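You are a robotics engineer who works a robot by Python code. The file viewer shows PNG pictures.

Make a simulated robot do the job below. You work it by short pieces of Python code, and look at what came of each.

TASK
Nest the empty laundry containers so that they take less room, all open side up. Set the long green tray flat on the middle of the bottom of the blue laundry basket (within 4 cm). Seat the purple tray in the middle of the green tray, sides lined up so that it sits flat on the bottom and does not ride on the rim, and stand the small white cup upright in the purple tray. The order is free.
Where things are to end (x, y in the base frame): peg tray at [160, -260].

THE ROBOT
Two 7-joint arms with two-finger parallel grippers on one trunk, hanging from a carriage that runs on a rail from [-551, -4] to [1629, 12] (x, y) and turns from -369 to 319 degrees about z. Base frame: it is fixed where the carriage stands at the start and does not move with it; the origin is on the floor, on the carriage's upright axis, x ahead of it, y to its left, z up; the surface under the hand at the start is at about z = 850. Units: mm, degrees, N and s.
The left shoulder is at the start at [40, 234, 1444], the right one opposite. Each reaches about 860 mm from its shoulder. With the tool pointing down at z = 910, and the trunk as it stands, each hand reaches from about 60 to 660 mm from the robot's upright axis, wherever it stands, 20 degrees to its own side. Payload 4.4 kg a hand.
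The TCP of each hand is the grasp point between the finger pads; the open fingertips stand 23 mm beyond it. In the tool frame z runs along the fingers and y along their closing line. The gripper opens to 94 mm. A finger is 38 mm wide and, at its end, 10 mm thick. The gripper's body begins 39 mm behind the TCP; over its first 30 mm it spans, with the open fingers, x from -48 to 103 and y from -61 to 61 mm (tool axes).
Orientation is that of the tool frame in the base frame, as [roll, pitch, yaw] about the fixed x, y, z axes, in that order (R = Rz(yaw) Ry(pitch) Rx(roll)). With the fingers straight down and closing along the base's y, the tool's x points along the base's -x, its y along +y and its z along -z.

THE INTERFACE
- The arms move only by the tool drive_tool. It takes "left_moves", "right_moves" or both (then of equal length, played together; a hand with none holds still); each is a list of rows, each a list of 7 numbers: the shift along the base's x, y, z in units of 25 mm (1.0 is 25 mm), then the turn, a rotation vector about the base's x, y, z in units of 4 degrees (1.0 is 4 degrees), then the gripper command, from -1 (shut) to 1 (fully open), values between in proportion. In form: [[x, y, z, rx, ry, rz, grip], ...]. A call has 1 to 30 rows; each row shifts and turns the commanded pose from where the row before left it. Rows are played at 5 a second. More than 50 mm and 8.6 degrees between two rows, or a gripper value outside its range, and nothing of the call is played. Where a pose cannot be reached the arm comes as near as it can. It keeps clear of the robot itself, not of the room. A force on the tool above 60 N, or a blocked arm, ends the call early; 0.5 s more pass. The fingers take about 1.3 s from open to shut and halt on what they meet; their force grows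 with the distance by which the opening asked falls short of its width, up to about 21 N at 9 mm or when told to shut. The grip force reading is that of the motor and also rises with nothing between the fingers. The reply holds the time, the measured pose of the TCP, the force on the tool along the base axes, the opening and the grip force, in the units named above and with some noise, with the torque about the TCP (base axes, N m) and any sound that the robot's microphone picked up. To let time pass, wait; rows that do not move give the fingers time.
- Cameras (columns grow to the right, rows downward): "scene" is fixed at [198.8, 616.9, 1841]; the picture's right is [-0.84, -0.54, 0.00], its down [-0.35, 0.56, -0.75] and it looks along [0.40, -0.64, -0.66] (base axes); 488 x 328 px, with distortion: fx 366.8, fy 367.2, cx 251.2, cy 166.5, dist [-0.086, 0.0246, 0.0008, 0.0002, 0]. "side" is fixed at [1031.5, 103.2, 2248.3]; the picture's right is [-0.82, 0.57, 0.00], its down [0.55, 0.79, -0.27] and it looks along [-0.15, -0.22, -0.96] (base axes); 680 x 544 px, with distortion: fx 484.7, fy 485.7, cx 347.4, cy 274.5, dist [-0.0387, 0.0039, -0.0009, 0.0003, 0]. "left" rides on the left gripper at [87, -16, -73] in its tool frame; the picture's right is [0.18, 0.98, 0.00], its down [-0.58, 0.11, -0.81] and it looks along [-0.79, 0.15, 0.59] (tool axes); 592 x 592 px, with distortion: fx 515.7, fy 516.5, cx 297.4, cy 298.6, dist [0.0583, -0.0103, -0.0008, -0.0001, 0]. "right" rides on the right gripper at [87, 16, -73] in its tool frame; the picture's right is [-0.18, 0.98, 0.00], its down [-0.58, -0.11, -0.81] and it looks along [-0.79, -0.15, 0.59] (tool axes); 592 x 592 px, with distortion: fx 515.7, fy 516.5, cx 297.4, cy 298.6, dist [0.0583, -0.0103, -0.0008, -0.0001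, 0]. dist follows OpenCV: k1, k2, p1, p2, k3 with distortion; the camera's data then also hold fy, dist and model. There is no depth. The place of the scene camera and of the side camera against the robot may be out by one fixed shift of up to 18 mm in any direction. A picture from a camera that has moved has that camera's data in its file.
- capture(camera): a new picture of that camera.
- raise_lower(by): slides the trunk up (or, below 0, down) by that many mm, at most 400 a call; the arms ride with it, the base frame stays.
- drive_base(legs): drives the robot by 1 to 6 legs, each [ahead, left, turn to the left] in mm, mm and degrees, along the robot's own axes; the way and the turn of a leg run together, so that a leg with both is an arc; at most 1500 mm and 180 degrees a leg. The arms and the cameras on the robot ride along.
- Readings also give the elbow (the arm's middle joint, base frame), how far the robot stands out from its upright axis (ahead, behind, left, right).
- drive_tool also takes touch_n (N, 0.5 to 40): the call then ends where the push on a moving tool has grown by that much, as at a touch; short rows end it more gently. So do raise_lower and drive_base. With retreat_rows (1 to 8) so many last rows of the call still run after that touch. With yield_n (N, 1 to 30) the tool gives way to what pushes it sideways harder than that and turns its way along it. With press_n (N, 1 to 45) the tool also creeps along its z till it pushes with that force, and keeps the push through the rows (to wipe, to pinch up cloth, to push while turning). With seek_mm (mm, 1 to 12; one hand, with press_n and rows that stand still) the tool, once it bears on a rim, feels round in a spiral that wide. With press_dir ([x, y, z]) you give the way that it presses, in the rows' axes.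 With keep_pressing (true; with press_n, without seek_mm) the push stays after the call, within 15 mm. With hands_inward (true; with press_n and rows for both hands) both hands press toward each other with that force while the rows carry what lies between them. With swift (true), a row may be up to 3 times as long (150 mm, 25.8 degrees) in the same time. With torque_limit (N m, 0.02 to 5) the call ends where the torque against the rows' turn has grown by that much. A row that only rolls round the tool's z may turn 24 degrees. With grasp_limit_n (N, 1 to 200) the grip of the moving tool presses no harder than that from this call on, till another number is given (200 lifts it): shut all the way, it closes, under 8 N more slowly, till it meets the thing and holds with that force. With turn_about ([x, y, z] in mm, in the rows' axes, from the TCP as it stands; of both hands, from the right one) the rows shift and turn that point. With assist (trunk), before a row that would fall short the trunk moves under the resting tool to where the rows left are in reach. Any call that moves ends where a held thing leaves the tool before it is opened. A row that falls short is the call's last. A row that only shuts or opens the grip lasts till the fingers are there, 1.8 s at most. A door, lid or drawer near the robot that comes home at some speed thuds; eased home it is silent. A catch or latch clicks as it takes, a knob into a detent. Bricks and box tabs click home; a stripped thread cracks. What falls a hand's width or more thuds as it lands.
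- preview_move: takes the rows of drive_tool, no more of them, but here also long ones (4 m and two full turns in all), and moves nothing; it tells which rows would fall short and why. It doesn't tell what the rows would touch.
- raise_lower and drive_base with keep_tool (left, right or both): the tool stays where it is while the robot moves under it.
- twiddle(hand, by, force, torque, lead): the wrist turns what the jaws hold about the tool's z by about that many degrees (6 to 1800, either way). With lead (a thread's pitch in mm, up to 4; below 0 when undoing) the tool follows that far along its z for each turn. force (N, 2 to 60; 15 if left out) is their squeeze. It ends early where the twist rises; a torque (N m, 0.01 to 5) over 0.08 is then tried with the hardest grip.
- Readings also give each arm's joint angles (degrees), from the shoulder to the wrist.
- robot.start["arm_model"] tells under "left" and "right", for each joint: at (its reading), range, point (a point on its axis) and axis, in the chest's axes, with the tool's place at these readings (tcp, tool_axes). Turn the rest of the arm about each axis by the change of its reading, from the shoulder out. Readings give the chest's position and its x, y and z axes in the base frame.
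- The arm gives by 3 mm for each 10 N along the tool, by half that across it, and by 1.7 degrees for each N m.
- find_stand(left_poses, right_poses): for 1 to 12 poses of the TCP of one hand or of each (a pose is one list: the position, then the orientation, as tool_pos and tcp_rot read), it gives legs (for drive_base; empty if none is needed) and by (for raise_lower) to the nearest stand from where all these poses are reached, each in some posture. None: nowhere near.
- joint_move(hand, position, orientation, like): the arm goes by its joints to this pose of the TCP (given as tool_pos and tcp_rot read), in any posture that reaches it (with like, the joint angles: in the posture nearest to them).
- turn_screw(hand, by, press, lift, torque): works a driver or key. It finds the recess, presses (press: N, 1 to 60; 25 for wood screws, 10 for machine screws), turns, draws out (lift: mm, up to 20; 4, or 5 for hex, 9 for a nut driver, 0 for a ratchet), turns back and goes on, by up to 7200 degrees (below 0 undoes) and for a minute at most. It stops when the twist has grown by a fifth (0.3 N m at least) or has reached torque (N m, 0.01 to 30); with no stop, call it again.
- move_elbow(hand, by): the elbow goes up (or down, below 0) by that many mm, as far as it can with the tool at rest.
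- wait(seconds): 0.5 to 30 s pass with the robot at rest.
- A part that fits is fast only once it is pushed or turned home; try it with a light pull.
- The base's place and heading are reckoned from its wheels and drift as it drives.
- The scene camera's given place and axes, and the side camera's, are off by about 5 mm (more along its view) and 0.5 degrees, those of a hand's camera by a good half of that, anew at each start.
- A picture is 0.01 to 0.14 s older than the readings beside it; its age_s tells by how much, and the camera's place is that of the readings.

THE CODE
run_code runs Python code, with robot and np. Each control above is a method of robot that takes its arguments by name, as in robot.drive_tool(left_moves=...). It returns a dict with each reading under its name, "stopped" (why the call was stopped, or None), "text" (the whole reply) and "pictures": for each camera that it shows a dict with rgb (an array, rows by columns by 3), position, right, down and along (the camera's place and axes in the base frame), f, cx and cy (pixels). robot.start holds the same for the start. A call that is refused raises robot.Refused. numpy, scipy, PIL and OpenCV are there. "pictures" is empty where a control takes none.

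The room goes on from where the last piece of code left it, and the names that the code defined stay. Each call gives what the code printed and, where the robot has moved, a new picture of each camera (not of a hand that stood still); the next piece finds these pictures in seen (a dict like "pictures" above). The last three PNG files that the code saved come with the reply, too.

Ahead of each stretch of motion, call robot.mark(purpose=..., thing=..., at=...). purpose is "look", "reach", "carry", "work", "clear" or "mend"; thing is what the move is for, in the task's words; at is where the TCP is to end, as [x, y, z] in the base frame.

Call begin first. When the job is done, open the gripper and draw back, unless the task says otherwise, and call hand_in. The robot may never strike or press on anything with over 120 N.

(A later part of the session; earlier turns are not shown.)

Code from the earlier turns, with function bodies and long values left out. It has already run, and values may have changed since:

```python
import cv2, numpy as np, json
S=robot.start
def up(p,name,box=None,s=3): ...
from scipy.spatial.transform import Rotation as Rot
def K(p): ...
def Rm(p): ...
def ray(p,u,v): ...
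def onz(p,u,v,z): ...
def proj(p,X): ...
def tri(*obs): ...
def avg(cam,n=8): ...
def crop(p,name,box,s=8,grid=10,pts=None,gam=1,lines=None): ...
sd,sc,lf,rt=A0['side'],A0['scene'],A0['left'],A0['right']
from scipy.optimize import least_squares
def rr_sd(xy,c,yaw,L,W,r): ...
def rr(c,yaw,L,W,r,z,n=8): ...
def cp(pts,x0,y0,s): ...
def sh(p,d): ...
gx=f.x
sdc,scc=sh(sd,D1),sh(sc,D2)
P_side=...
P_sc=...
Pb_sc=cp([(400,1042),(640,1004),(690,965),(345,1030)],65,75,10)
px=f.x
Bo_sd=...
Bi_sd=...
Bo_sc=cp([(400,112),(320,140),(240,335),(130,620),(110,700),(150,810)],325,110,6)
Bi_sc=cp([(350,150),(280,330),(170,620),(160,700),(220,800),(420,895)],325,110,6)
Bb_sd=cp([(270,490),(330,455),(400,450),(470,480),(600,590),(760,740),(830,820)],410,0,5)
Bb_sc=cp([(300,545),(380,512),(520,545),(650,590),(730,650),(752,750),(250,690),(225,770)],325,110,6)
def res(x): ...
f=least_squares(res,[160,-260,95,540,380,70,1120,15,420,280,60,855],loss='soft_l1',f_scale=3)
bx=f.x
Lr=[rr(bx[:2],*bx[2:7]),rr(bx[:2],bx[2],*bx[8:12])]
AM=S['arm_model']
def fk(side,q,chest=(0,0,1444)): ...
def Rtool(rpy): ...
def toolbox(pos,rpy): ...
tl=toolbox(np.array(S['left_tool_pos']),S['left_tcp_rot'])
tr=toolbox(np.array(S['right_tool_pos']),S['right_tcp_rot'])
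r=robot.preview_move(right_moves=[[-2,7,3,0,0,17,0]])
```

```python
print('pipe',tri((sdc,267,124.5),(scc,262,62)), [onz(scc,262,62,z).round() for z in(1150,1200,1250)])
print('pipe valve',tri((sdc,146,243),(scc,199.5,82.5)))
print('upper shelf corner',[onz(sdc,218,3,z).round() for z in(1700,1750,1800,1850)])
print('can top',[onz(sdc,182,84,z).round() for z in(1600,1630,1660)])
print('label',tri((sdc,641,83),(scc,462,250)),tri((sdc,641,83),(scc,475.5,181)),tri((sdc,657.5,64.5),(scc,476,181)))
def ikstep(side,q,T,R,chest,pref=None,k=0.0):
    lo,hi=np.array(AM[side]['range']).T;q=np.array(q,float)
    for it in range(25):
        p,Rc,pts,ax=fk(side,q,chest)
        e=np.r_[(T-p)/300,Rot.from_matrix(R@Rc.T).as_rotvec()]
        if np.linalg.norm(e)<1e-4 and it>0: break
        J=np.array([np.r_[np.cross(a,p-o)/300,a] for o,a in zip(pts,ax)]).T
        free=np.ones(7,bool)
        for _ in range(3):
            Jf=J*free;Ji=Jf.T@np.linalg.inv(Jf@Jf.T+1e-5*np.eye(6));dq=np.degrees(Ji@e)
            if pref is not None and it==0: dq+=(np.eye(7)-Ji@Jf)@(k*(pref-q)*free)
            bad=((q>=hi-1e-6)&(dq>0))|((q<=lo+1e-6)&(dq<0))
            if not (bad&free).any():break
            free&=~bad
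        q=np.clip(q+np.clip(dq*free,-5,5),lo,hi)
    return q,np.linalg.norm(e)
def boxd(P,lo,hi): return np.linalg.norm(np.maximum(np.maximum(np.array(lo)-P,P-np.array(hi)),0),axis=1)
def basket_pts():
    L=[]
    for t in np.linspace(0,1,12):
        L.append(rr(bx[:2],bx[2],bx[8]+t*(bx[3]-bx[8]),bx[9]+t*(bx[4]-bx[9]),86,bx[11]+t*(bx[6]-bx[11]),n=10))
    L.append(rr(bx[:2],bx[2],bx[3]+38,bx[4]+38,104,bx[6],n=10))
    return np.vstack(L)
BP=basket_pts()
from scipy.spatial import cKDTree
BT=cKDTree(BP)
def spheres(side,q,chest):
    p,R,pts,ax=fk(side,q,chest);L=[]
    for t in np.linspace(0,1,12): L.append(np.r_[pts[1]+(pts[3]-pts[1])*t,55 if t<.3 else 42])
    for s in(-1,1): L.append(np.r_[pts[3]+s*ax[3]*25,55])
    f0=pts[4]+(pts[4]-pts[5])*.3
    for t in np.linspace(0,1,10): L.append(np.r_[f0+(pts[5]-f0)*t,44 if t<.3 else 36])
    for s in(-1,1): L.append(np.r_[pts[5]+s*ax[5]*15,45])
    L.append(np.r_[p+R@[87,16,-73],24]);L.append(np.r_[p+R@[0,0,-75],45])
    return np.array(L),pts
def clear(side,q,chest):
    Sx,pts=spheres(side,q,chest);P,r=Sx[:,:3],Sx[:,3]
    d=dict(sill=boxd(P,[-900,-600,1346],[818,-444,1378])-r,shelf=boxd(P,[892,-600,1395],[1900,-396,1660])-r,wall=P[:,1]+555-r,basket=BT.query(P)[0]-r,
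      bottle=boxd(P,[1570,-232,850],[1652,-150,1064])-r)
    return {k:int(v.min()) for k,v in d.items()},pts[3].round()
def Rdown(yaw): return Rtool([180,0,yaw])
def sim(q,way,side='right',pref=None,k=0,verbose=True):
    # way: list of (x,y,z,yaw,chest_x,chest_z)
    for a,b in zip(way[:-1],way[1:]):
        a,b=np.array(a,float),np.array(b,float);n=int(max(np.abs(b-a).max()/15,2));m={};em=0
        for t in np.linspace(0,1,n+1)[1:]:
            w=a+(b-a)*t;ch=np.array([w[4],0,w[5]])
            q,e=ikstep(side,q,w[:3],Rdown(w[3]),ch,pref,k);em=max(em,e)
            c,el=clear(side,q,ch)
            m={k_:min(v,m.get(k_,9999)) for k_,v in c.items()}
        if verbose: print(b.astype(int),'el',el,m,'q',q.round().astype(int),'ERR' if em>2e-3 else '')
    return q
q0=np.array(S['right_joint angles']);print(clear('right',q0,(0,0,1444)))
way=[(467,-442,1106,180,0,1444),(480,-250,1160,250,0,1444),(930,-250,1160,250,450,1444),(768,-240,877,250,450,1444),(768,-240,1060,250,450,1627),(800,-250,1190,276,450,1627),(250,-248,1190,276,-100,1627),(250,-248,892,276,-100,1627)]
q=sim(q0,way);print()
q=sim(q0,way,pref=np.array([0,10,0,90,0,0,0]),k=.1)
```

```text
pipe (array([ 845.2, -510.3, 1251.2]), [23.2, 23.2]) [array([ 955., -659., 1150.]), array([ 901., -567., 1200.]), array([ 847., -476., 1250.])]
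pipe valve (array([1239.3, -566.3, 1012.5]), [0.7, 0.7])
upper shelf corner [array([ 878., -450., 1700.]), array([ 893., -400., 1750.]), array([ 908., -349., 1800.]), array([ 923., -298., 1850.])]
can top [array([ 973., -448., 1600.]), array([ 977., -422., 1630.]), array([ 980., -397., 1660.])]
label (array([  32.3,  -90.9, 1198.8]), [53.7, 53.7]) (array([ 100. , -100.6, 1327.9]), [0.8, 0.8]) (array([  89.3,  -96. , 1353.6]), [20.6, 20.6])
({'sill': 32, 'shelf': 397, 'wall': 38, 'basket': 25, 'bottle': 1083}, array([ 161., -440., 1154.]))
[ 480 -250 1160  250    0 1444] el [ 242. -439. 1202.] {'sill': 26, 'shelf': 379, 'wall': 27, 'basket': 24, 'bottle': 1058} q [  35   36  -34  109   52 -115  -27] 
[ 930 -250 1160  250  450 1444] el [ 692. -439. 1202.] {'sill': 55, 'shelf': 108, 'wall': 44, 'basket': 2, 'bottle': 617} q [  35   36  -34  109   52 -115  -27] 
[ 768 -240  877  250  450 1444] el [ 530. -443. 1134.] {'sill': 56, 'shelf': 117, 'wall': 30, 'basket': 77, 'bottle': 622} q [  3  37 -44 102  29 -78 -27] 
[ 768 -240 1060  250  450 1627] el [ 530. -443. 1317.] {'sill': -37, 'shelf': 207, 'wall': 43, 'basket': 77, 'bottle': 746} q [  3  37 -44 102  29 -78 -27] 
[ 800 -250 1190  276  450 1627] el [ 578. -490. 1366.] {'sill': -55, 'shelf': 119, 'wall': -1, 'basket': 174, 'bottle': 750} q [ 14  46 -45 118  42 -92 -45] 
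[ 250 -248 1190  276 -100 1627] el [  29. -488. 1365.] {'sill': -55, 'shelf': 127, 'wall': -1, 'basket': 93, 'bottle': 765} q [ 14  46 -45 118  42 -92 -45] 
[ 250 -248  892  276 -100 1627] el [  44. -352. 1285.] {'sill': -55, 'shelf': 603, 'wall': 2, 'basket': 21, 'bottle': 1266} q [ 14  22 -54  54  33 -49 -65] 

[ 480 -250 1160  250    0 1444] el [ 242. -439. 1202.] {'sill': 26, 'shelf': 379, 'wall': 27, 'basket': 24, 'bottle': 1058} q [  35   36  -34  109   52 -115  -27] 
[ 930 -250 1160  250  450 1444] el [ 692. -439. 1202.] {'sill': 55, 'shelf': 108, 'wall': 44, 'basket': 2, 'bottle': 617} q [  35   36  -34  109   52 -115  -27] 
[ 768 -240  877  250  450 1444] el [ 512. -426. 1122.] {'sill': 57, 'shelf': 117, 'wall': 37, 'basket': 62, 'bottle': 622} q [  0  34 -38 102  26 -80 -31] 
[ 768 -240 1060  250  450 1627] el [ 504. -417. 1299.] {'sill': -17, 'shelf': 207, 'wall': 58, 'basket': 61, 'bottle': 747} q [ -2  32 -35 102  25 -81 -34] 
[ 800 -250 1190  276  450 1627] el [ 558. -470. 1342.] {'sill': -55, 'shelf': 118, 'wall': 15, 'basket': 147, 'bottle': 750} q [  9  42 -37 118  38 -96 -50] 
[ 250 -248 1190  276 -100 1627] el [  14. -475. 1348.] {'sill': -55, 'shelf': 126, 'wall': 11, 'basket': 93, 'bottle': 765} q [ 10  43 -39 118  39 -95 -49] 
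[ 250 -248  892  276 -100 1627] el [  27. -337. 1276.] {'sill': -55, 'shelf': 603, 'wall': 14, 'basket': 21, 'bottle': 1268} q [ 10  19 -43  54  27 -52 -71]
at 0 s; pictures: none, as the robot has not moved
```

```python
for zs,xa,xb in[(1544,350,-100),(1544,350,-160),(1590,400,-120)]:
  d=zs-1444
  way=[(467,-442,1106,180,0,1444),(520,-245,1125,250,0,1444),(520,-245,1125+d,250,0,zs),(520+xa,-245,1125+d,250,xa,zs),(768,-240,980,250,xa,zs),(768,-240,880,250,xa,zs),(768,-240,980,250,xa,zs),(250-xb+xa,-248,1195,276,xa,zs),(250,-248,1195,276,xb,zs),(250,-248,892,276,xb,zs)]
  print(zs,xa,xb);q=sim(q0,way)
  print();q=sim(q0,way,pref=np.array([0,0,0,90,0,0,0]),k=.6)
```

```text
2.] {'sill': 70, 'shelf': 281, 'wall': 102, 'basket': 67, 'bottle': 750} q [ 14  20 -38  64  26 -66 -46] 
[ 768 -240  980  250  350 1544] el [ 484. -385. 1213.] {'sill': 66, 'shelf': 268, 'wall': 96, 'basket': 67, 'bottle': 750} q [ 12  27 -35  87  29 -82 -40] 
[ 700 -248 1195  276  350 1544] el [ 481. -475. 1270.] {'sill': -12, 'shelf': 185, 'wall': 9, 'basket': 64, 'bottle': 759} q [  13   42  -32  129   46 -109  -46] 
[ 250 -248 1195  276 -100 1544] el [  31. -475. 1270.] {'sill': -12, 'shelf': 197, 'wall': 9, 'basket': 71, 'bottle': 863} q [  13   42  -32  129   46 -109  -46] 
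[ 250 -248  892  276 -100 1544] el [   2. -394. 1210.] {'sill': -10, 'shelf': 602, 'wall': 10, 'basket': 4, 'bottle': 1266} q [  7  28 -43  79  28 -66 -63] 

[ 520 -245 1125  250    0 1444] el [ 249. -387. 1172.] {'sill': 31, 'shelf': 358, 'wall': 39, 'basket': 18, 'bottle': 1013} q [  33   26  -27   99   40 -115  -39] 
[ 520 -245 1225  250    0 1544] el [ 249. -387. 1271.] {'sill': 16, 'shelf': 344, 'wall': 93, 'basket': 32, 'bottle': 1016} q [  33   26  -27   99   40 -115  -39] 
[ 870 -245 1225  250  350 1544] el [ 599. -387. 1271.] {'sill': 16, 'shelf': 94, 'wall': 93, 'basket': 75, 'bottle': 693} q [  33   26  -27   99   40 -115  -39] 
[ 768 -240  980  250  350 1544] el [ 472. -366. 1202.] {'sill': 21, 'shelf': 96, 'wall': 91, 'basket': 55, 'bottle': 695} q [  9  23 -29  87  24 -84 -45] 
[ 768 -240  880  250  350 1544] el [ 487. -317. 1191.] {'sill': 87, 'shelf': 281, 'wall': 120, 'basket': 55, 'bottle': 752} q [ 11  15 -27  64  20 -68 -53] 
[ 768 -240  980  250  350 1544] el [ 468. -358. 1198.] {'sill': 89, 'shelf': 268, 'wall': 121, 'basket': 51, 'bottle': 752} q [  8  21 -27  87  23 -85 -46] 
[ 700 -248 1195  276  350 1544] el [ 487. -484. 1281.] {'sill': -23, 'shelf': 185, 'wall': 1, 'basket': 49, 'bottle': 761} q [  15   45  -35  129   48 -107  -44] 
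[ 250 -248 1195  276 -100 1544] el [  40. -488. 1285.] {'sill': -27, 'shelf': 197, 'wall': -1, 'basket': 85, 'bottle': 863} q [  16   45  -36  129   48 -106  -43] 
[ 250 -248  892  276 -100 1544] el [  -7. -384. 1203.] {'sill': -25, 'shelf': 602, 'wall': 0, 'basket': -4, 'bottle': 1267} q [  5  26 -39  79  25 -68 -66] 
1544 350 -160
[ 520 -245 1125  250    0 1444] el [ 250. -393. 1176.] {'sill': 31, 'shelf': 358, 'wall': 39, 'basket': 21, 'bottle': 1013} q [  33   27  -29   99   41 -114  -37] 
[ 520 -245 1225  250    0 1544] el [ 250. -393. 1276.] {'sill': 8, 'shelf': 344, 'wall': 87, 'basket': 36, 'bottle': 1016} q [  33   27  -29   99   41 -114  -37] 
[ 870 -245 1225  250  350 1544] el [ 600. -393. 1276.] {'sill': 8, 'shelf': 94, 'wall': 87, 'basket': 79, 'bottle': 693} q [  33   27  -29   99   41 -114  -37] 
[ 768 -240  980  250  350 1544] el [ 484. -386. 1213.] {'sill': 13, 'shelf': 97, 'wall': 82, 'basket': 67, 'bottle': 695} q [ 12  27 -35  87  29 -82 -40] 
[ 768 -240  880  250  350 1544] el [ 501. -342. 1202.] {'sill': 70, 'shelf': 281, 'wall': 102, 'basket': 67, 'bottle': 750} q [ 14  20 -38  64  26 -66 -46] 
[ 768 -240  980  250  350 1544] el [ 484. -385. 1213.] {'sill': 66, 'shelf': 268, 'wall': 96, 'basket': 67, 'bottle': 750} q [ 12  27 -35  87  29 -82 -40] 
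[ 760 -248 1195  276  350 1544] el [ 522. -454. 1269.] {'sill': -2, 'shelf': 142, 'wall': 29, 'basket': 68, 'bottle': 755} q [  21   39  -33  118   46 -109  -51] 
[ 250 -248 1195  276 -160 1544] el [  12. -454. 1269.] {'sill': -2, 'shelf': 152, 'wall': 29, 'basket': 71, 'bottle': 805} q [  21   39  -33  118   46 -109  -51] 
[ 250 -248  892  276 -160 1544] el [ -10. -369. 1211.] {'sill': 0, 'shelf': 603, 'wall': 30, 'basket': 3, 'bottle': 1267} q [ 15  24 -43  69  30 -66 -68] 

[ 520 -245 1125  250    0 1444] el [ 249. -387. 1172.] {'sill': 31, 'shelf': 358, 'wall': 39, 'basket': 18, 'bottle': 1013} q [  33   26  -27   99   40 -115  -39] 
[ 520 -245 1225  250    0 1544] el [ 249. -387. 1271.] {'sill': 16, 'shelf': 344, 'wall': 93, 'basket': 32, 'bottle': 1016} q [  33   26  -27   99   40 -115  -39] 
[ 870 -245 1225  250  350 1544] el [ 599. -387. 1271.] {'sill': 16, 'shelf': 94, 'wall': 93, 'basket': 75, 'bottle': 693} q [  33   26  -27   99   40 -115  -39] 
[ 768 -240  980  250  350 1544] el [ 472. -366. 1202.] {'sill': 21, 'shelf': 96, 'wall': 91, 'basket': 55, 'bottle': 695} q [  9  23 -29  87  24 -84 -45] 
[ 768 -240  880  250  350 1544] el [ 487. -317. 1191.] {'sill': 87, 'shelf': 281, 'wall': 120, 'basket': 55, 'bottle': 752} q [ 11  15 -27  64  20 -68 -53] 
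[ 768 -240  980  250  350 1544] el [ 468. -358. 1198.] {'sill': 89, 'shelf': 268, 'wall': 121, 'basket': 51, 'bottle': 752} q [  8  21 -27  87  23 -85 -46] 
[ 760 -248 1195  276  350 1544] el [ 524. -459. 1275.] {'sill': -7, 'shelf': 142, 'wall': 24, 'basket': 52, 'bottle': 756} q [  22   40  -34  118   47 -108  -50] 
[ 250 -248 1195  276 -160 1544] el [  16. -462. 1278.] {'sill': -11, 'shelf': 152, 'wall': 22, 'basket': 78, 'bottle': 805} q [  22   40  -35  118   48 -108  -49] 
[ 250 -248  892  276 -160 1544] el [ -22. -353. 1201.] {'sill': -9, 'shelf': 603, 'wall': 23, 'basket': -9, 'bottle': 1268} q [ 12  21 -36  69  26 -68 -72] 
1590 400 -120
[ 520 -245 1125  250    0 1444] el [ 250. -393. 1176.] {'sill': 31, 'shelf': 358, 'wall': 39, 'basket': 21, 'bottle': 1013} q [  33   27  -29   99   41 -114  -37] 
[ 520 -245 1271  250    0 1590] el [ 250. -393. 1322.] {'sill': -21, 'shelf': 344, 'wall': 87, 'basket': 35, 'bottle': 1016} q [  33   27  -29   99   41 -114  -37] 
[ 920 -245 1271  250  400 1590] el [ 650. -393. 1322.] {'sill': -21, 'shelf': 68, 'wall': 87, 'basket': 125, 'bottle': 663} q [  33   27  -29   99   41 -114  -37] 
[ 768 -240  980  250  400 1590] el [ 497. -387. 1251.] {'sill': -21, 'shelf': 79, 'wall': 78, 'basket': 102, 'bottle': 665} q [  5  27 -36  86  25 -75 -39] 
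[ 768 -240  880  250  400 1590] el [ 524. -336. 1238.] {'sill': 43, 'shelf': 281, 'wall': 102, 'basket': 102, 'bottle': 750} q [ 10  19 -39  60  24 -58 -46] 
[ 768 -240  980  250  400 1590] el [ 497. -387. 1251.] {'sill': 38, 'shelf': 268, 'wall': 95, 'basket': 102, 'bottle': 750} q [  5  27 -36  86  25 -75 -39] 
[ 770 -248 1195  276  400 1590] el [ 531. -466. 1308.] {'sill': -33, 'shelf': 135, 'wall': 18, 'basket': 103, 'bottle': 754} q [  13   41  -35  120   42 -103  -50] 
[ 250 -248 1195  276 -120 1590] el [  11. -466. 1308.] {'sill': -33, 'shelf': 145, 'wall': 18, 'basket': 98, 'bottle': 796} q [  13   41  -35  120   42 -103  -50] 
[ 250 -248  892  276 -120 1590] el [  11. -359. 1248.] {'sill': -30, 'shelf': 603, 'wall': 20, 'basket': 21, 'bottle': 1267} q [ 11  23 -45  63  29 -58 -68] 

[ 520 -245 1125  250    0 1444] el [ 249. -387. 1172.] {'sill': 31, 'shelf': 358, 'wall': 39, 'basket': 18, 'bottle': 1013} q [  33   26  -27   99   40 -115  -39] 
[ 520 -245 1271  250    0 1590] el [ 249. -387. 1317.] {'sill': -14, 'shelf': 344, 'wall': 93, 'basket': 32, 'bottle': 1016} q [  33   26  -27   99   40 -115  -39] 
[ 920 -245 1271  250  400 1590] el [ 649. -387. 1317.] {'sill': -14, 'shelf': 68, 'wall': 93, 'basket': 121, 'bottle': 663} q [  33   26  -27   99   40 -115  -39] 
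[ 768 -240  980  250  400 1590] el [ 483. -367. 1241.] {'sill': -12, 'shelf': 79, 'wall': 87, 'basket': 89, 'bottle': 665} q [  3  23 -30  86  22 -77 -44] 
[ 768 -240  880  250  400 1590] el [ 510. -313. 1229.] {'sill': 62, 'shelf': 281, 'wall': 120, 'basket': 90, 'bottle': 751} q [  7  14 -28  60  18 -60 -52] 
[ 768 -240  980  250  400 1590] el [ 479. -359. 1238.] {'sill': 63, 'shelf': 268, 'wall': 120, 'basket': 85, 'bottle': 752} q [  2  22 -28  86  20 -78 -46] 
[ 770 -248 1195  276  400 1590] el [ 533. -468. 1311.] {'sill': -36, 'shelf': 135, 'wall': 16, 'basket': 87, 'bottle': 756} q [  13   41  -35  120   42 -102  -49] 
[ 250 -248 1195  276 -120 1590] el [  15. -471. 1314.] {'sill': -39, 'shelf': 145, 'wall': 14, 'basket': 98, 'bottle': 796} q [  14   42  -36  120   43 -102  -49] 
[ 250 -248  892  276 -120 1590] el [  -2. -344. 1239.] {'sill': -36, 'shelf': 603, 'wall': 16, 'basket': 21, 'bottle': 1268} q [  9  20 -37  63  24 -60 -72]
at 0 s; pictures: none, as the robot has not moved
```

```python
def ik_el(T,R,chest,ely,qg,side='right'):
    lo,hi=np.array(AM[side]['range']).T
    def r(q):
        p,Rc,pts,ax=fk(side,q,chest)
        return np.r_[p-T,300*Rot.from_matrix(R@Rc.T).as_rotvec(),.1*(pts[3][1]-ely)]
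    f=least_squares(r,np.clip(qg,lo+1,hi-1),bounds=(lo,hi));return f.x
def jpath(qa,qb,chest,side='right'):
    for t in np.linspace(0,1,9):
        q=qa+(qb-qa)*t;p,R,_,_=fk(side,q,chest);print('   ',p.round(),'tilt',round(np.degrees(np.arccos(min(1,-R[2,2])))),clear(side,q,chest))
xa=440
qa=sim(q0,[(467,-442,1106,180,0,1444),(540,-260,1175,225,0,1444),(540+xa,-260,1175,225,xa,1444)])
for ely in(-240,-200):
    qb=ik_el(np.array([768,-240,960]),Rdown(250),np.array([xa,0,1444]),ely,qa);print(qb.round())
    jpath(qa,qb,np.array([xa,0,1444]))
    for xb in(-90,):
        q=sim(qb,[(768,-240,960,250,xa,1444),(768,-240,880,250,xa,1444),(768,-240,1065,250,xa,1629),(250-xb+xa,-248,1195,276,xa,1629),(250,-248,1195,276,xb,1629),(250,-248,892,276,xb,1629)])
```

```text
[ 540 -260 1175  225    0 1444] el [ 279. -416. 1218.] {'sill': 23, 'shelf': 324, 'wall': 32, 'basket': 25, 'bottle': 1002} q [  42   32  -33   97   50 -115  -10] 
[ 980 -260 1175  225  440 1444] el [ 719. -416. 1218.] {'sill': 56, 'shelf': 91, 'wall': 66, 'basket': 19, 'bottle': 574} q [  42   32  -33   97   50 -115  -10] 
[ -10.    1.    0.  115.    1. -105.  -70.]
    [ 980. -260. 1175.] tilt 0 ({'sill': 56, 'shelf': 91, 'wall': 66, 'basket': 257, 'bottle': 574}, array([ 719., -416., 1218.]))
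    [ 967. -241. 1144.] tilt 2 ({'sill': 84, 'shelf': 118, 'wall': 85, 'basket': 246, 'bottle': 579}, array([ 699., -395., 1184.]))
    [ 951. -227. 1114.] tilt 4 ({'sill': 104, 'shelf': 144, 'wall': 104, 'basket': 225, 'bottle': 590}, array([ 673., -374., 1154.]))
    [ 931. -217. 1085.] tilt 6 ({'sill': 120, 'shelf': 168, 'wall': 125, 'basket': 201, 'bottle': 605}, array([ 643., -353., 1127.]))
    [ 908. -212. 1058.] tilt 7 ({'sill': 128, 'shelf': 190, 'wall': 146, 'basket': 174, 'bottle': 625}, array([ 608., -331., 1104.]))
    [ 881. -213. 1031.] tilt 7 ({'sill': 134, 'shelf': 211, 'wall': 167, 'basket': 146, 'bottle': 650}, array([ 570., -308., 1087.]))
    [ 849. -218. 1006.] tilt 6 ({'sill': 140, 'shelf': 234, 'wall': 189, 'basket': 114, 'bottle': 681}, array([ 530., -286., 1075.]))
    [ 812. -227.  982.] tilt 3 ({'sill': 146, 'shelf': 259, 'wall': 212, 'basket': 80, 'bottle': 716}, array([ 488., -263., 1069.]))
    [ 768. -240.  960.] tilt 0 ({'sill': 153, 'shelf': 286, 'wall': 214, 'basket': 44, 'bottle': 757}, array([ 445., -240., 1070.]))
[ 768 -240  880  250  440 1444] el [ 442. -239. 1070.] {'sill': 153, 'shelf': 299, 'wall': 214, 'basket': 41, 'bottle': 756} q [-11   1   0 101   1 -91 -70] 
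[ 768 -240 1065  250  440 1629] el [ 442. -239. 1255.] {'sill': 146, 'shelf': 206, 'wall': 214, 'basket': 24, 'bottle': 756} q [-11   1   0 101   1 -91 -70] 
[ 780 -248 1195  276  440 1629] el [ 472. -294. 1258.] {'sill': 95, 'shelf': 131, 'wall': 181, 'basket': 97, 'bottle': 760} q [  -6   10   -5  120   10 -113  -87] 
[ 250 -248 1195  276  -90 1629] el [ -58. -294. 1258.] {'sill': 95, 'shelf': 141, 'wall': 181, 'basket': 72, 'bottle': 786} q [  -6   10   -5  120   10 -113  -87] 
[ 250 -248  892  276  -90 1629] el [  -6. -264. 1257.] {'sill': 96, 'shelf': 610, 'wall': 181, 'basket': 21, 'bottle': 1274} q [  2   5  -8  56   6 -57 -92] 
[ -10.   -6.    5.  115.   -5. -104.  -78.]
    [ 980. -260. 1175.] tilt 0 ({'sill': 56, 'shelf': 91, 'wall': 66, 'basket': 257, 'bottle': 574}, array([ 719., -416., 1218.]))
    [ 970. -238. 1146.] tilt 3 ({'sill': 87, 'shelf': 119, 'wall': 89, 'basket': 246, 'bottle': 578}, array([ 700., -391., 1183.]))
    [ 956. -221. 1119.] tilt 6 ({'sill': 109, 'shelf': 144, 'wall': 113, 'basket': 226, 'bottle': 587}, array([ 675., -365., 1151.]))
    [ 939. -210. 1092.] tilt 8 ({'sill': 126, 'shelf': 167, 'wall': 139, 'basket': 203, 'bottle': 601}, array([ 645., -338., 1123.]))
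    [ 917. -205. 1065.] tilt 9 ({'sill': 133, 'shelf': 187, 'wall': 165, 'basket': 177, 'bottle': 620}, array([ 611., -311., 1100.]))
    [ 891. -207. 1038.] tilt 9 ({'sill': 141, 'shelf': 208, 'wall': 192, 'basket': 149, 'bottle': 644}, array([ 573., -283., 1083.]))
    [ 858. -213. 1011.] tilt 7 ({'sill': 148, 'shelf': 231, 'wall': 219, 'basket': 118, 'bottle': 674}, array([ 532., -256., 1072.]))
    [ 817. -225.  985.] tilt 5 ({'sill': 155, 'shelf': 257, 'wall': 227, 'basket': 85, 'bottle': 712}, array([ 490., -228., 1068.]))
    [ 768. -240.  960.] tilt 0 ({'sill': 160, 'shelf': 287, 'wall': 214, 'basket': 48, 'bottle': 757}, array([ 447., -200., 1071.]))
[ 768 -240  880  250  440 1444] el [ 444. -203. 1071.] {'sill': 159, 'shelf': 300, 'wall': 214, 'basket': 44, 'bottle': 755} q [-10  -5   6 101  -4 -90 -77] 
[ 768 -240 1065  250  440 1629] el [ 444. -203. 1256.] {'sill': 160, 'shelf': 207, 'wall': 214, 'basket': 27, 'bottle': 755} q [-10  -5   6 101  -4 -90 -77] 
[ 780 -248 1195  276  440 1629] el [ 470. -254. 1254.] {'sill': 109, 'shelf': 132, 'wall': 194, 'basket': 97, 'bottle': 760} q [  -6    3    0  120    3 -114  -94] 
[ 250 -248 1195  276  -90 1629] el [ -60. -254. 1254.] {'sill': 109, 'shelf': 142, 'wall': 194, 'basket': 70, 'bottle': 786} q [  -6    3    0  120    3 -114  -94] 
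[ 250 -248  892  276  -90 1629] el [  -7. -246. 1256.] {'sill': 118, 'shelf': 612, 'wall': 194, 'basket': 21, 'bottle': 1274} q [  2   2  -1  56   2 -57 -96]
at 0 s; pictures: none, as the robot has not moved
```

```python
from scipy.interpolate import PchipInterpolator
st=dict(S)
def G(gap): return float(np.clip(2*gap/94-1,-1,1))
def show(r):
    global st
    st=r
    for k in['stopped','clock','right_tool_pos','right_tcp_rot','right_ft_force','right_wrist_torque','right_finger_gap','right_gripper_force','right_joint angles','right_elbow','robot x, y, heading','chest position','trunk travel left (down, up)']:
        print(k,':',r.get(k))
    for k in r:
        if 'sound' in k or 'heard' in k: print(k,r[k])
    print('clear',clear('right',r['right_joint angles'],np.array(r['chest position'])))
def rows_to(way,grip,vmax=32,wmax=7,n=None,start=None):
    """way: list of (x,y,z,yaw); smooth eased path from the present pose. grip: gap in mm or list per waypoint (incl. start)."""
    p0=np.array(st['right_tool_pos'] if start is None else start[0],float);R0=Rtool(st['right_tcp_rot'] if start is None else start[1])
    y0=np.degrees(np.arctan2(R0[1,0],R0[0,0]));y0+=360*round((way[0][3]-y0)/360)
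    W=np.array([list(p0)+[y0]]+[list(w) for w in way],float)
    d=np.maximum(np.linalg.norm(np.diff(W[:,:3],axis=0),axis=1)/vmax,np.abs(np.diff(W[:,3]))/wmax)+1e-3
    s=np.r_[0,np.cumsum(d)];f=PchipInterpolator(s,W)
    n=n or int(np.ceil(s[-1]))+2
    v=np.minimum(np.minimum(np.arange(1,n+1),np.arange(n,0,-1))/2.5,1);u=np.cumsum(v)/v.sum()*s[-1]
    g=np.interp(u,s,grip) if np.ndim(grip) else np.full(n,grip)
    E0=Rot.from_matrix(R0@Rdown(y0).T).as_rotvec()
    rows=[];pp,Rp=p0,R0
    for i,(w,gi) in enumerate(zip(f(u),g)):
        R=Rot.from_rotvec(E0*(1-u[i]/s[-1])).as_matrix()@Rdown(w[3])
        rows.append([*((w[:3]-pp)/25),*(np.degrees(Rot.from_matrix(R@Rp.T).as_rotvec())/4),G(gi)]);pp,Rp=w[:3],R
    rows=np.array(rows);assert np.linalg.norm(rows[:,:3],axis=1).max()<2 and np.linalg.norm(rows[:,3:6],axis=1).max()<2.15,rows
    return rows.round(4).tolist()
rows=rows_to([(505,-340,1122,212),(535,-262,1178,250)],[94,55,38])
print(len(rows),robot.preview_move(right_moves=rows)['text'])
sim(q0,[(467,-442,1106,180,0,1444),(505,-340,1122,212,0,1444),(535,-262,1178,250,0,1444),(835,-262,1178,250,300,1444)])
robot.mark(purpose='reach',thing='long green tray',at=[768,-240,881])
show(robot.drive_tool(right_moves=rows))
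```

```text
13 every row is in reach
[ 505 -340 1122  212    0 1444] el [ 211. -424. 1169.] {'sill': 30, 'shelf': 354, 'wall': 39, 'basket': 26, 'bottle': 1033} q [  26   32  -15   99   39 -115  -12] 
[ 535 -262 1178  250    0 1444] el [ 276. -422. 1220.] {'sill': 53, 'shelf': 327, 'wall': 52, 'basket': 37, 'bottle': 1007} q [  42   33  -33   98   51 -115  -34] 
[ 835 -262 1178  250  300 1444] el [ 576. -422. 1220.] {'sill': 53, 'shelf': 97, 'wall': 60, 'basket': 21, 'bottle': 714} q [  42   33  -33   98   51 -115  -34] 
stopped : None
clock : 3.1
right_tool_pos : [534.2, -261.5, 1178.5]
right_tcp_rot : [179.9, 0.0, -109.9]
right_ft_force : [0.3, 0.2, -0.5]
right_wrist_torque : [-0.02, 0.01, -0.01]
right_finger_gap : 38.2
right_gripper_force : 0.1
right_joint angles : [52.0, 41.5, -51.4, 98.3, 63.6, -103.8, -26.1]
right_elbow : [285.2, -464.9, 1275.3]
robot x, y, heading : [2.4, 1.9, 0.0]
chest position : [-0.5, -1.0, 1443.5]
trunk travel left (down, up) : [-581.0, 189.0]
clear ({'sill': -6, 'shelf': 326, 'wall': 23, 'basket': 87, 'bottle': 1008}, array([ 285., -465., 1276.]))
at 3 s; pictures: scene, right, side
```

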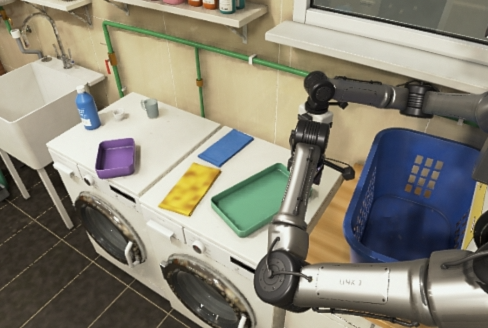

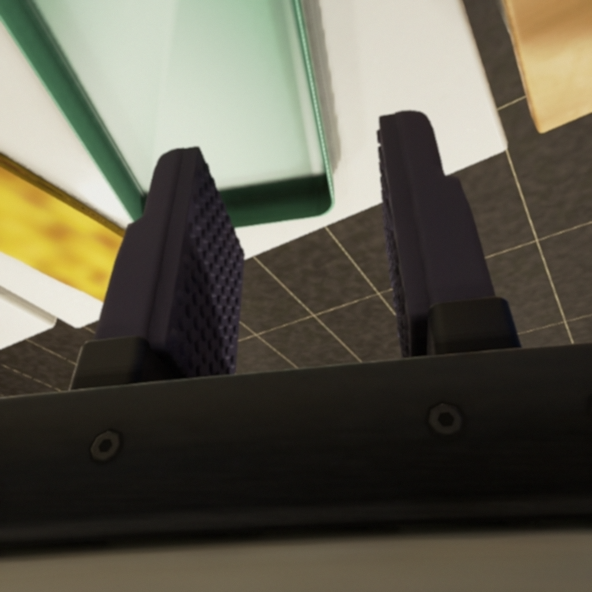

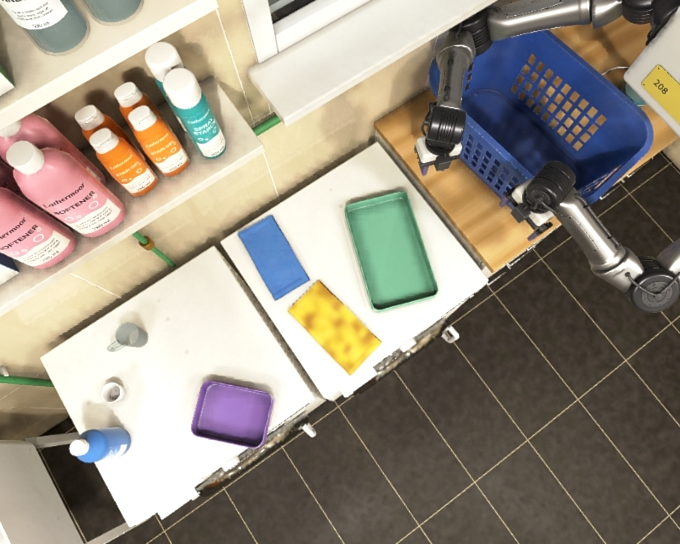

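```python
print(st['text'])
q1=np.array(st['right_joint angles']);ch=np.array(st['chest position']);T=np.array(st['right_tool_pos']);R=Rtool(st['right_tcp_rot'])
lo,hi=np.array(AM['right']['range']).T
for ely in[-420,-440,-455,-465,-475,-485]:
    q=ik_el(T,R,ch,ely,q1);p,Rc,pts,ax=fk('right',q,ch)
    J=np.array([np.r_[np.cross(a,p-o)/1000,a] for o,a in zip(pts,ax)]).T
    print(ely,pts[3].round(),q.round(1),'mid',round((((q-(lo+hi)/2)/(hi-lo))**2).sum(),4),'zero',round((q**2).sum()/1e4,3),'dq0',round(((q-q0)**2).sum()/1e4,3),'manip',round(np.sqrt(np.linalg.det(J@J.T)),4))
A1={c:avg(c,5) for c in['scene','side']}
Sx,pts=spheres('right',q1,ch)
crop(A1['scene'],'a.png',(290,40,488,160),7,grid=20,gam=.7,pts=proj(scc,pts),lines=[proj(scc,np.array([[x,-444,1346] for x in np.linspace(100,818,20)]))])
crop(A1['side'],'b.png',(390,0,680,200),5,grid=20,gam=.7,pts=proj(sdc,pts),lines=[proj(sdc,np.array([[x,-444,1346] for x in np.linspace(100,818,20)]))])
```

```text
clock: 3.1
left_tool_pos: [449.0, -27.6, 1187.7]
left_tcp_rot: [179.9, -0.1, 179.9]
left_ft_force: [0.7, -0.2, -0.4]
left_wrist_torque: [-0.04, 0.02, 0.0]
left_finger_gap: 94.1
left_gripper_force: 0.2
left_joint angles: [52.6, 7.9, -60.9, 101.3, 54.2, -115.2, 75.3]
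left_elbow: [349.3, 257.8, 1224.9]
right_tool_pos: [534.2, -261.5, 1178.5]
right_tcp_rot: [179.9, 0.0, -109.9]
right_ft_force: [0.3, 0.2, -0.5]
right_wrist_torque: [-0.02, 0.01, -0.01]
right_finger_gap: 38.2
right_gripper_force: 0.1
right_joint angles: [52.0, 41.5, -51.4, 98.3, 63.6, -103.8, -26.1]
right_elbow: [285.2, -464.9, 1275.3]
right joints allow a turn about the tool's z of: [200.0, -150.0]
trunk travel left (down, up): [-581.0, 189.0]
robot x, y, heading: [2.4, 1.9, 0.0]
stands out: [589.0, 94.0, 327.0, 548.0]
chest position: [-0.5, -1.0, 1443.5]
chest axes: [[1.0, 0.0, 0.0], [0.0, 1.0, -0.0001], [0.0, 0.0001, 1.0]]
-420 [ 277. -423. 1221.] [  42.2   32.8  -33.9   98.4   51.4 -115.   -33.3] mid 0.3603 zero 3.065 dq0 0.355 manip 0.0803
-440 [ 280. -440. 1240.] [  45.3   36.1  -39.8   98.4   56.1 -111.2  -30.3] mid 0.3448 zero 3.104 dq0 0.417 manip 0.0804
-455 [ 283. -455. 1260.] [  49.    39.3  -46.4   98.4   60.7 -107.   -27.5] mid 0.3317 zero 3.166 dq0 0.511 manip 0.0812
-465 [ 286. -465. 1278.] [  52.4   41.5  -51.9   98.4   64.  -103.6  -25.7] mid 0.3242 zero 3.232 dq0 0.608 manip 0.0822
-475 [ 290. -475. 1299.] [ 56.8  43.8 -59.   98.4  67.7 -99.5 -23.8] mid 0.3185 zero 3.335 dq0 0.751 manip 0.0835
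-485 [ 296. -485. 1329.] [ 63.7  46.1 -69.2  98.4  72.5 -93.7 -21.7] mid 0.3173 zero 3.516 dq0 0.996 manip 0.0853
at 3 s; pictures: a.png, b.png
```

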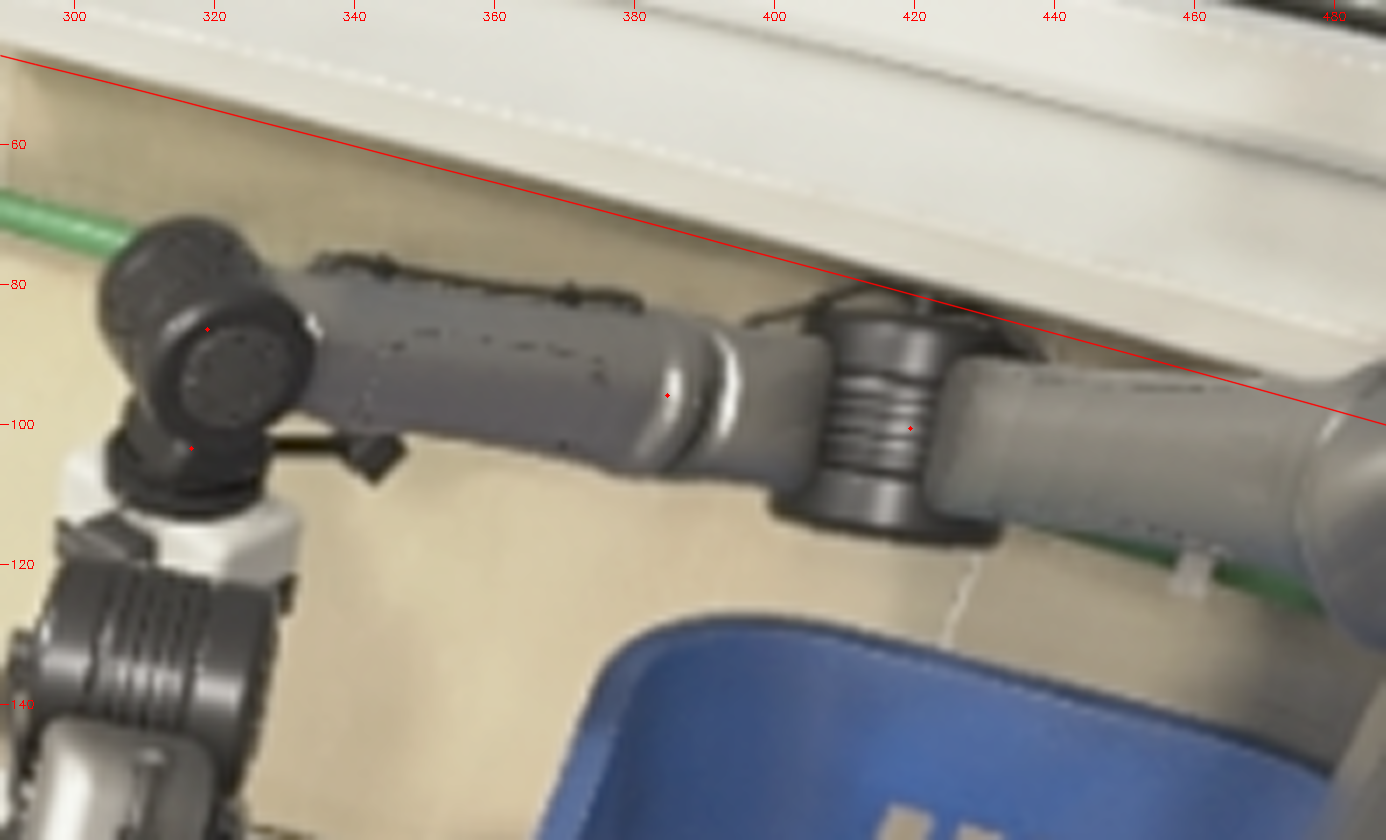

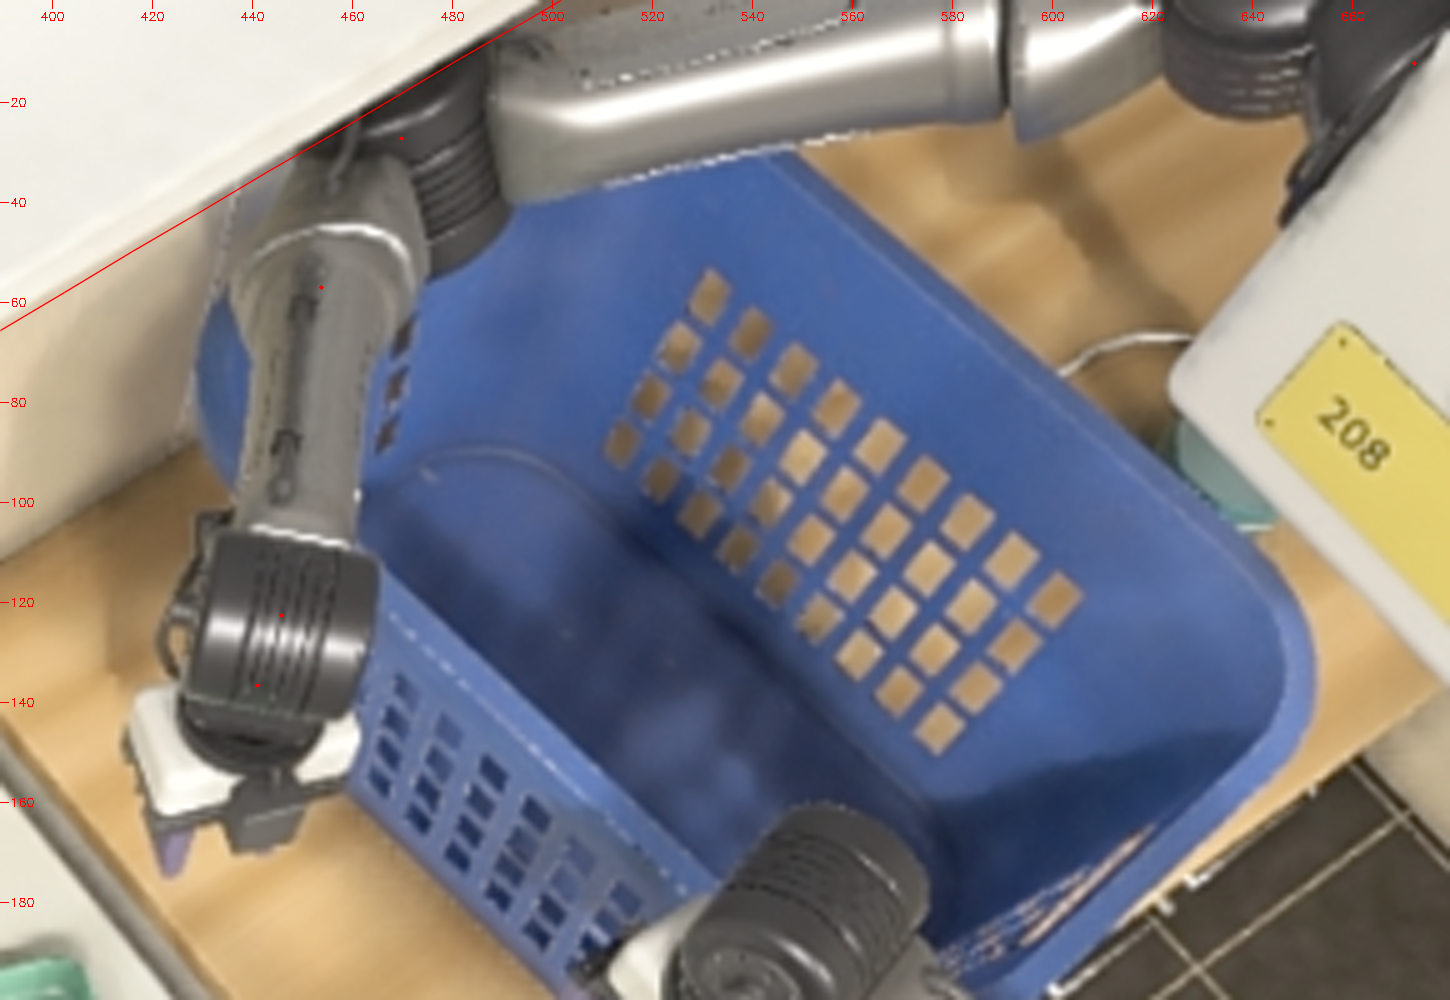

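```python
robot.mark(purpose='reach',thing='long green tray',at=[768,-240,881])
show(robot.move_elbow(hand='right',by=-40))
if st['stopped'] is None and 1220<st['right_elbow'][2]<1255:
    show(robot.drive_base(legs=[[310,0,0]]))
```

```text
stopped : None
clock : 4.1
right_tool_pos : [534.4, -261.6, 1178.7]
right_tcp_rot : [180.0, 0.1, -110.0]
right_ft_force : [0.0, -0.7, -0.3]
right_wrist_torque : [0.04, 0.0, 0.03]
right_finger_gap : 38.2
right_gripper_force : 0.0
right_joint angles : [45.1, 36.1, -39.4, 98.3, 55.9, -111.2, -30.6]
right_elbow : [279.2, -439.3, 1239.8]
robot x, y, heading : [2.4, 1.9, 0.0]
chest position : [-0.5, -1.1, 1443.5]
trunk travel left (down, up) : [-581.0, 189.0]
clear ({'sill': 32, 'shelf': 327, 'wall': 44, 'basket': 70, 'bottle': 1007}, array([ 279., -440., 1239.]))
stopped : None
clock : 6.4
right_tool_pos : [845.8, -260.9, 1178.6]
right_tcp_rot : [180.0, 0.0, -110.1]
right_ft_force : [0.3, -0.1, 1.0]
right_wrist_torque : [-0.01, 0.0, -0.01]
right_finger_gap : 38.2
right_gripper_force : 0.0
right_joint angles : [45.1, 36.1, -39.5, 98.3, 55.9, -111.2, -30.5]
right_elbow : [590.3, -439.0, 1239.3]
robot x, y, heading : [312.8, 2.3, 0.0]
chest position : [311.6, 2.6, 1443.4]
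trunk travel left (down, up) : [-581.0, 189.0]
clear ({'sill': 33, 'shelf': 96, 'wall': 48, 'basket': 172, 'bottle': 703}, array([ 591., -436., 1239.]))
at 6 s; pictures: scene, right, left, side
```

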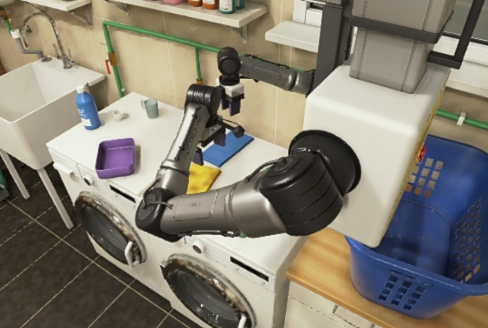

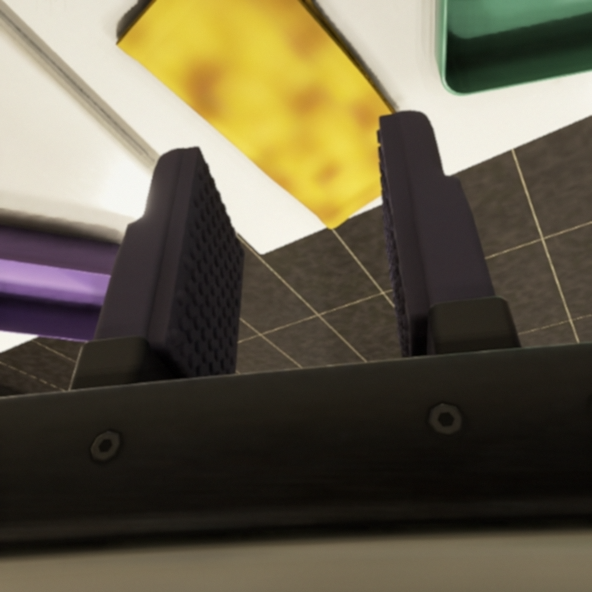

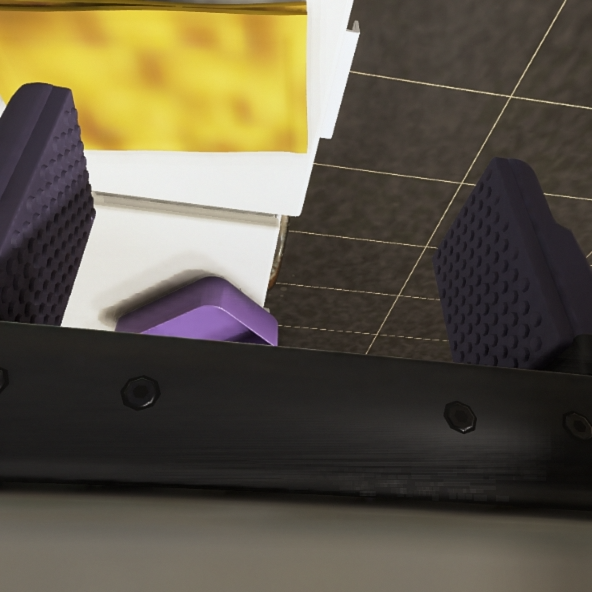

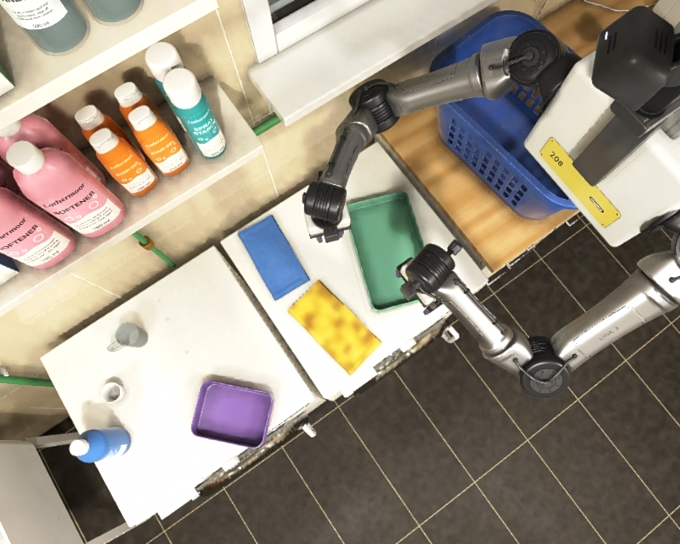

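```python
q1=np.array(st['right_joint angles']);ch=np.array(st['chest position'])
a=np.radians(70);nrm=np.array([np.sin(a),-np.cos(a)])
gp=gx[:2]+nrm*(gx[4]/2-1);print(gp)
pre=np.r_[gp,945]
qb=ik_el(pre,Rdown(250),ch,-225,q1);print(qb.round(1));jpath(q1,qb,ch)
p=seen['right'];Lr=[rr(gx[:2],*gx[2:7]),rr(px[:2],*px[2:7])]
crop(p,'a.png',(0,0,592,380),2,grid=40,lines=[proj(p,l[l[:,1]>-200]) for l in Lr])
p=seen['left']
crop(p,'b.png',(60,180,320,380),4,grid=20,lines=[proj(p,l) for l in [rr(px[:2],*px[2:7]),rr(px[:2],*px[2:6],851)]])
```

```text
[ 766.79865664 -239.755984  ]
[   9.1   -1.3    2.7   91.5   -1.7 -100.5  -72.8]
    [ 847. -259. 1178.] tilt 0 ({'sill': 33, 'shelf': 96, 'wall': 48, 'basket': 172, 'bottle': 703}, array([ 591., -436., 1239.]))
    [ 855. -244. 1159.] tilt 4 ({'sill': 63, 'shelf': 112, 'wall': 70, 'basket': 158, 'bottle': 693}, array([ 585., -412., 1211.]))
    [ 860. -234. 1138.] tilt 6 ({'sill': 90, 'shelf': 129, 'wall': 93, 'basket': 144, 'bottle': 687}, array([ 575., -387., 1184.]))
    [ 860. -227. 1114.] tilt 8 ({'sill': 111, 'shelf': 147, 'wall': 117, 'basket': 129, 'bottle': 684}, array([ 560., -361., 1159.]))
    [ 856. -225. 1087.] tilt 9 ({'sill': 128, 'shelf': 169, 'wall': 142, 'basket': 110, 'bottle': 685}, array([ 542., -334., 1136.]))
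    [ 846. -226. 1056.] tilt 9 ({'sill': 136, 'shelf': 194, 'wall': 168, 'basket': 90, 'bottle': 692}, array([ 521., -307., 1116.]))
    [ 828. -229. 1021.] tilt 7 ({'sill': 144, 'shelf': 224, 'wall': 195, 'basket': 69, 'bottle': 706}, array([ 496., -280., 1100.]))
    [ 802. -234.  984.] tilt 4 ({'sill': 151, 'shelf': 259, 'wall': 217, 'basket': 48, 'bottle': 728}, array([ 470., -253., 1087.]))
    [ 767. -240.  945.] tilt 0 ({'sill': 158, 'shelf': 299, 'wall': 214, 'basket': 27, 'bottle': 758}, array([ 441., -225., 1079.]))
at 6 s; pictures: a.png, b.png
```

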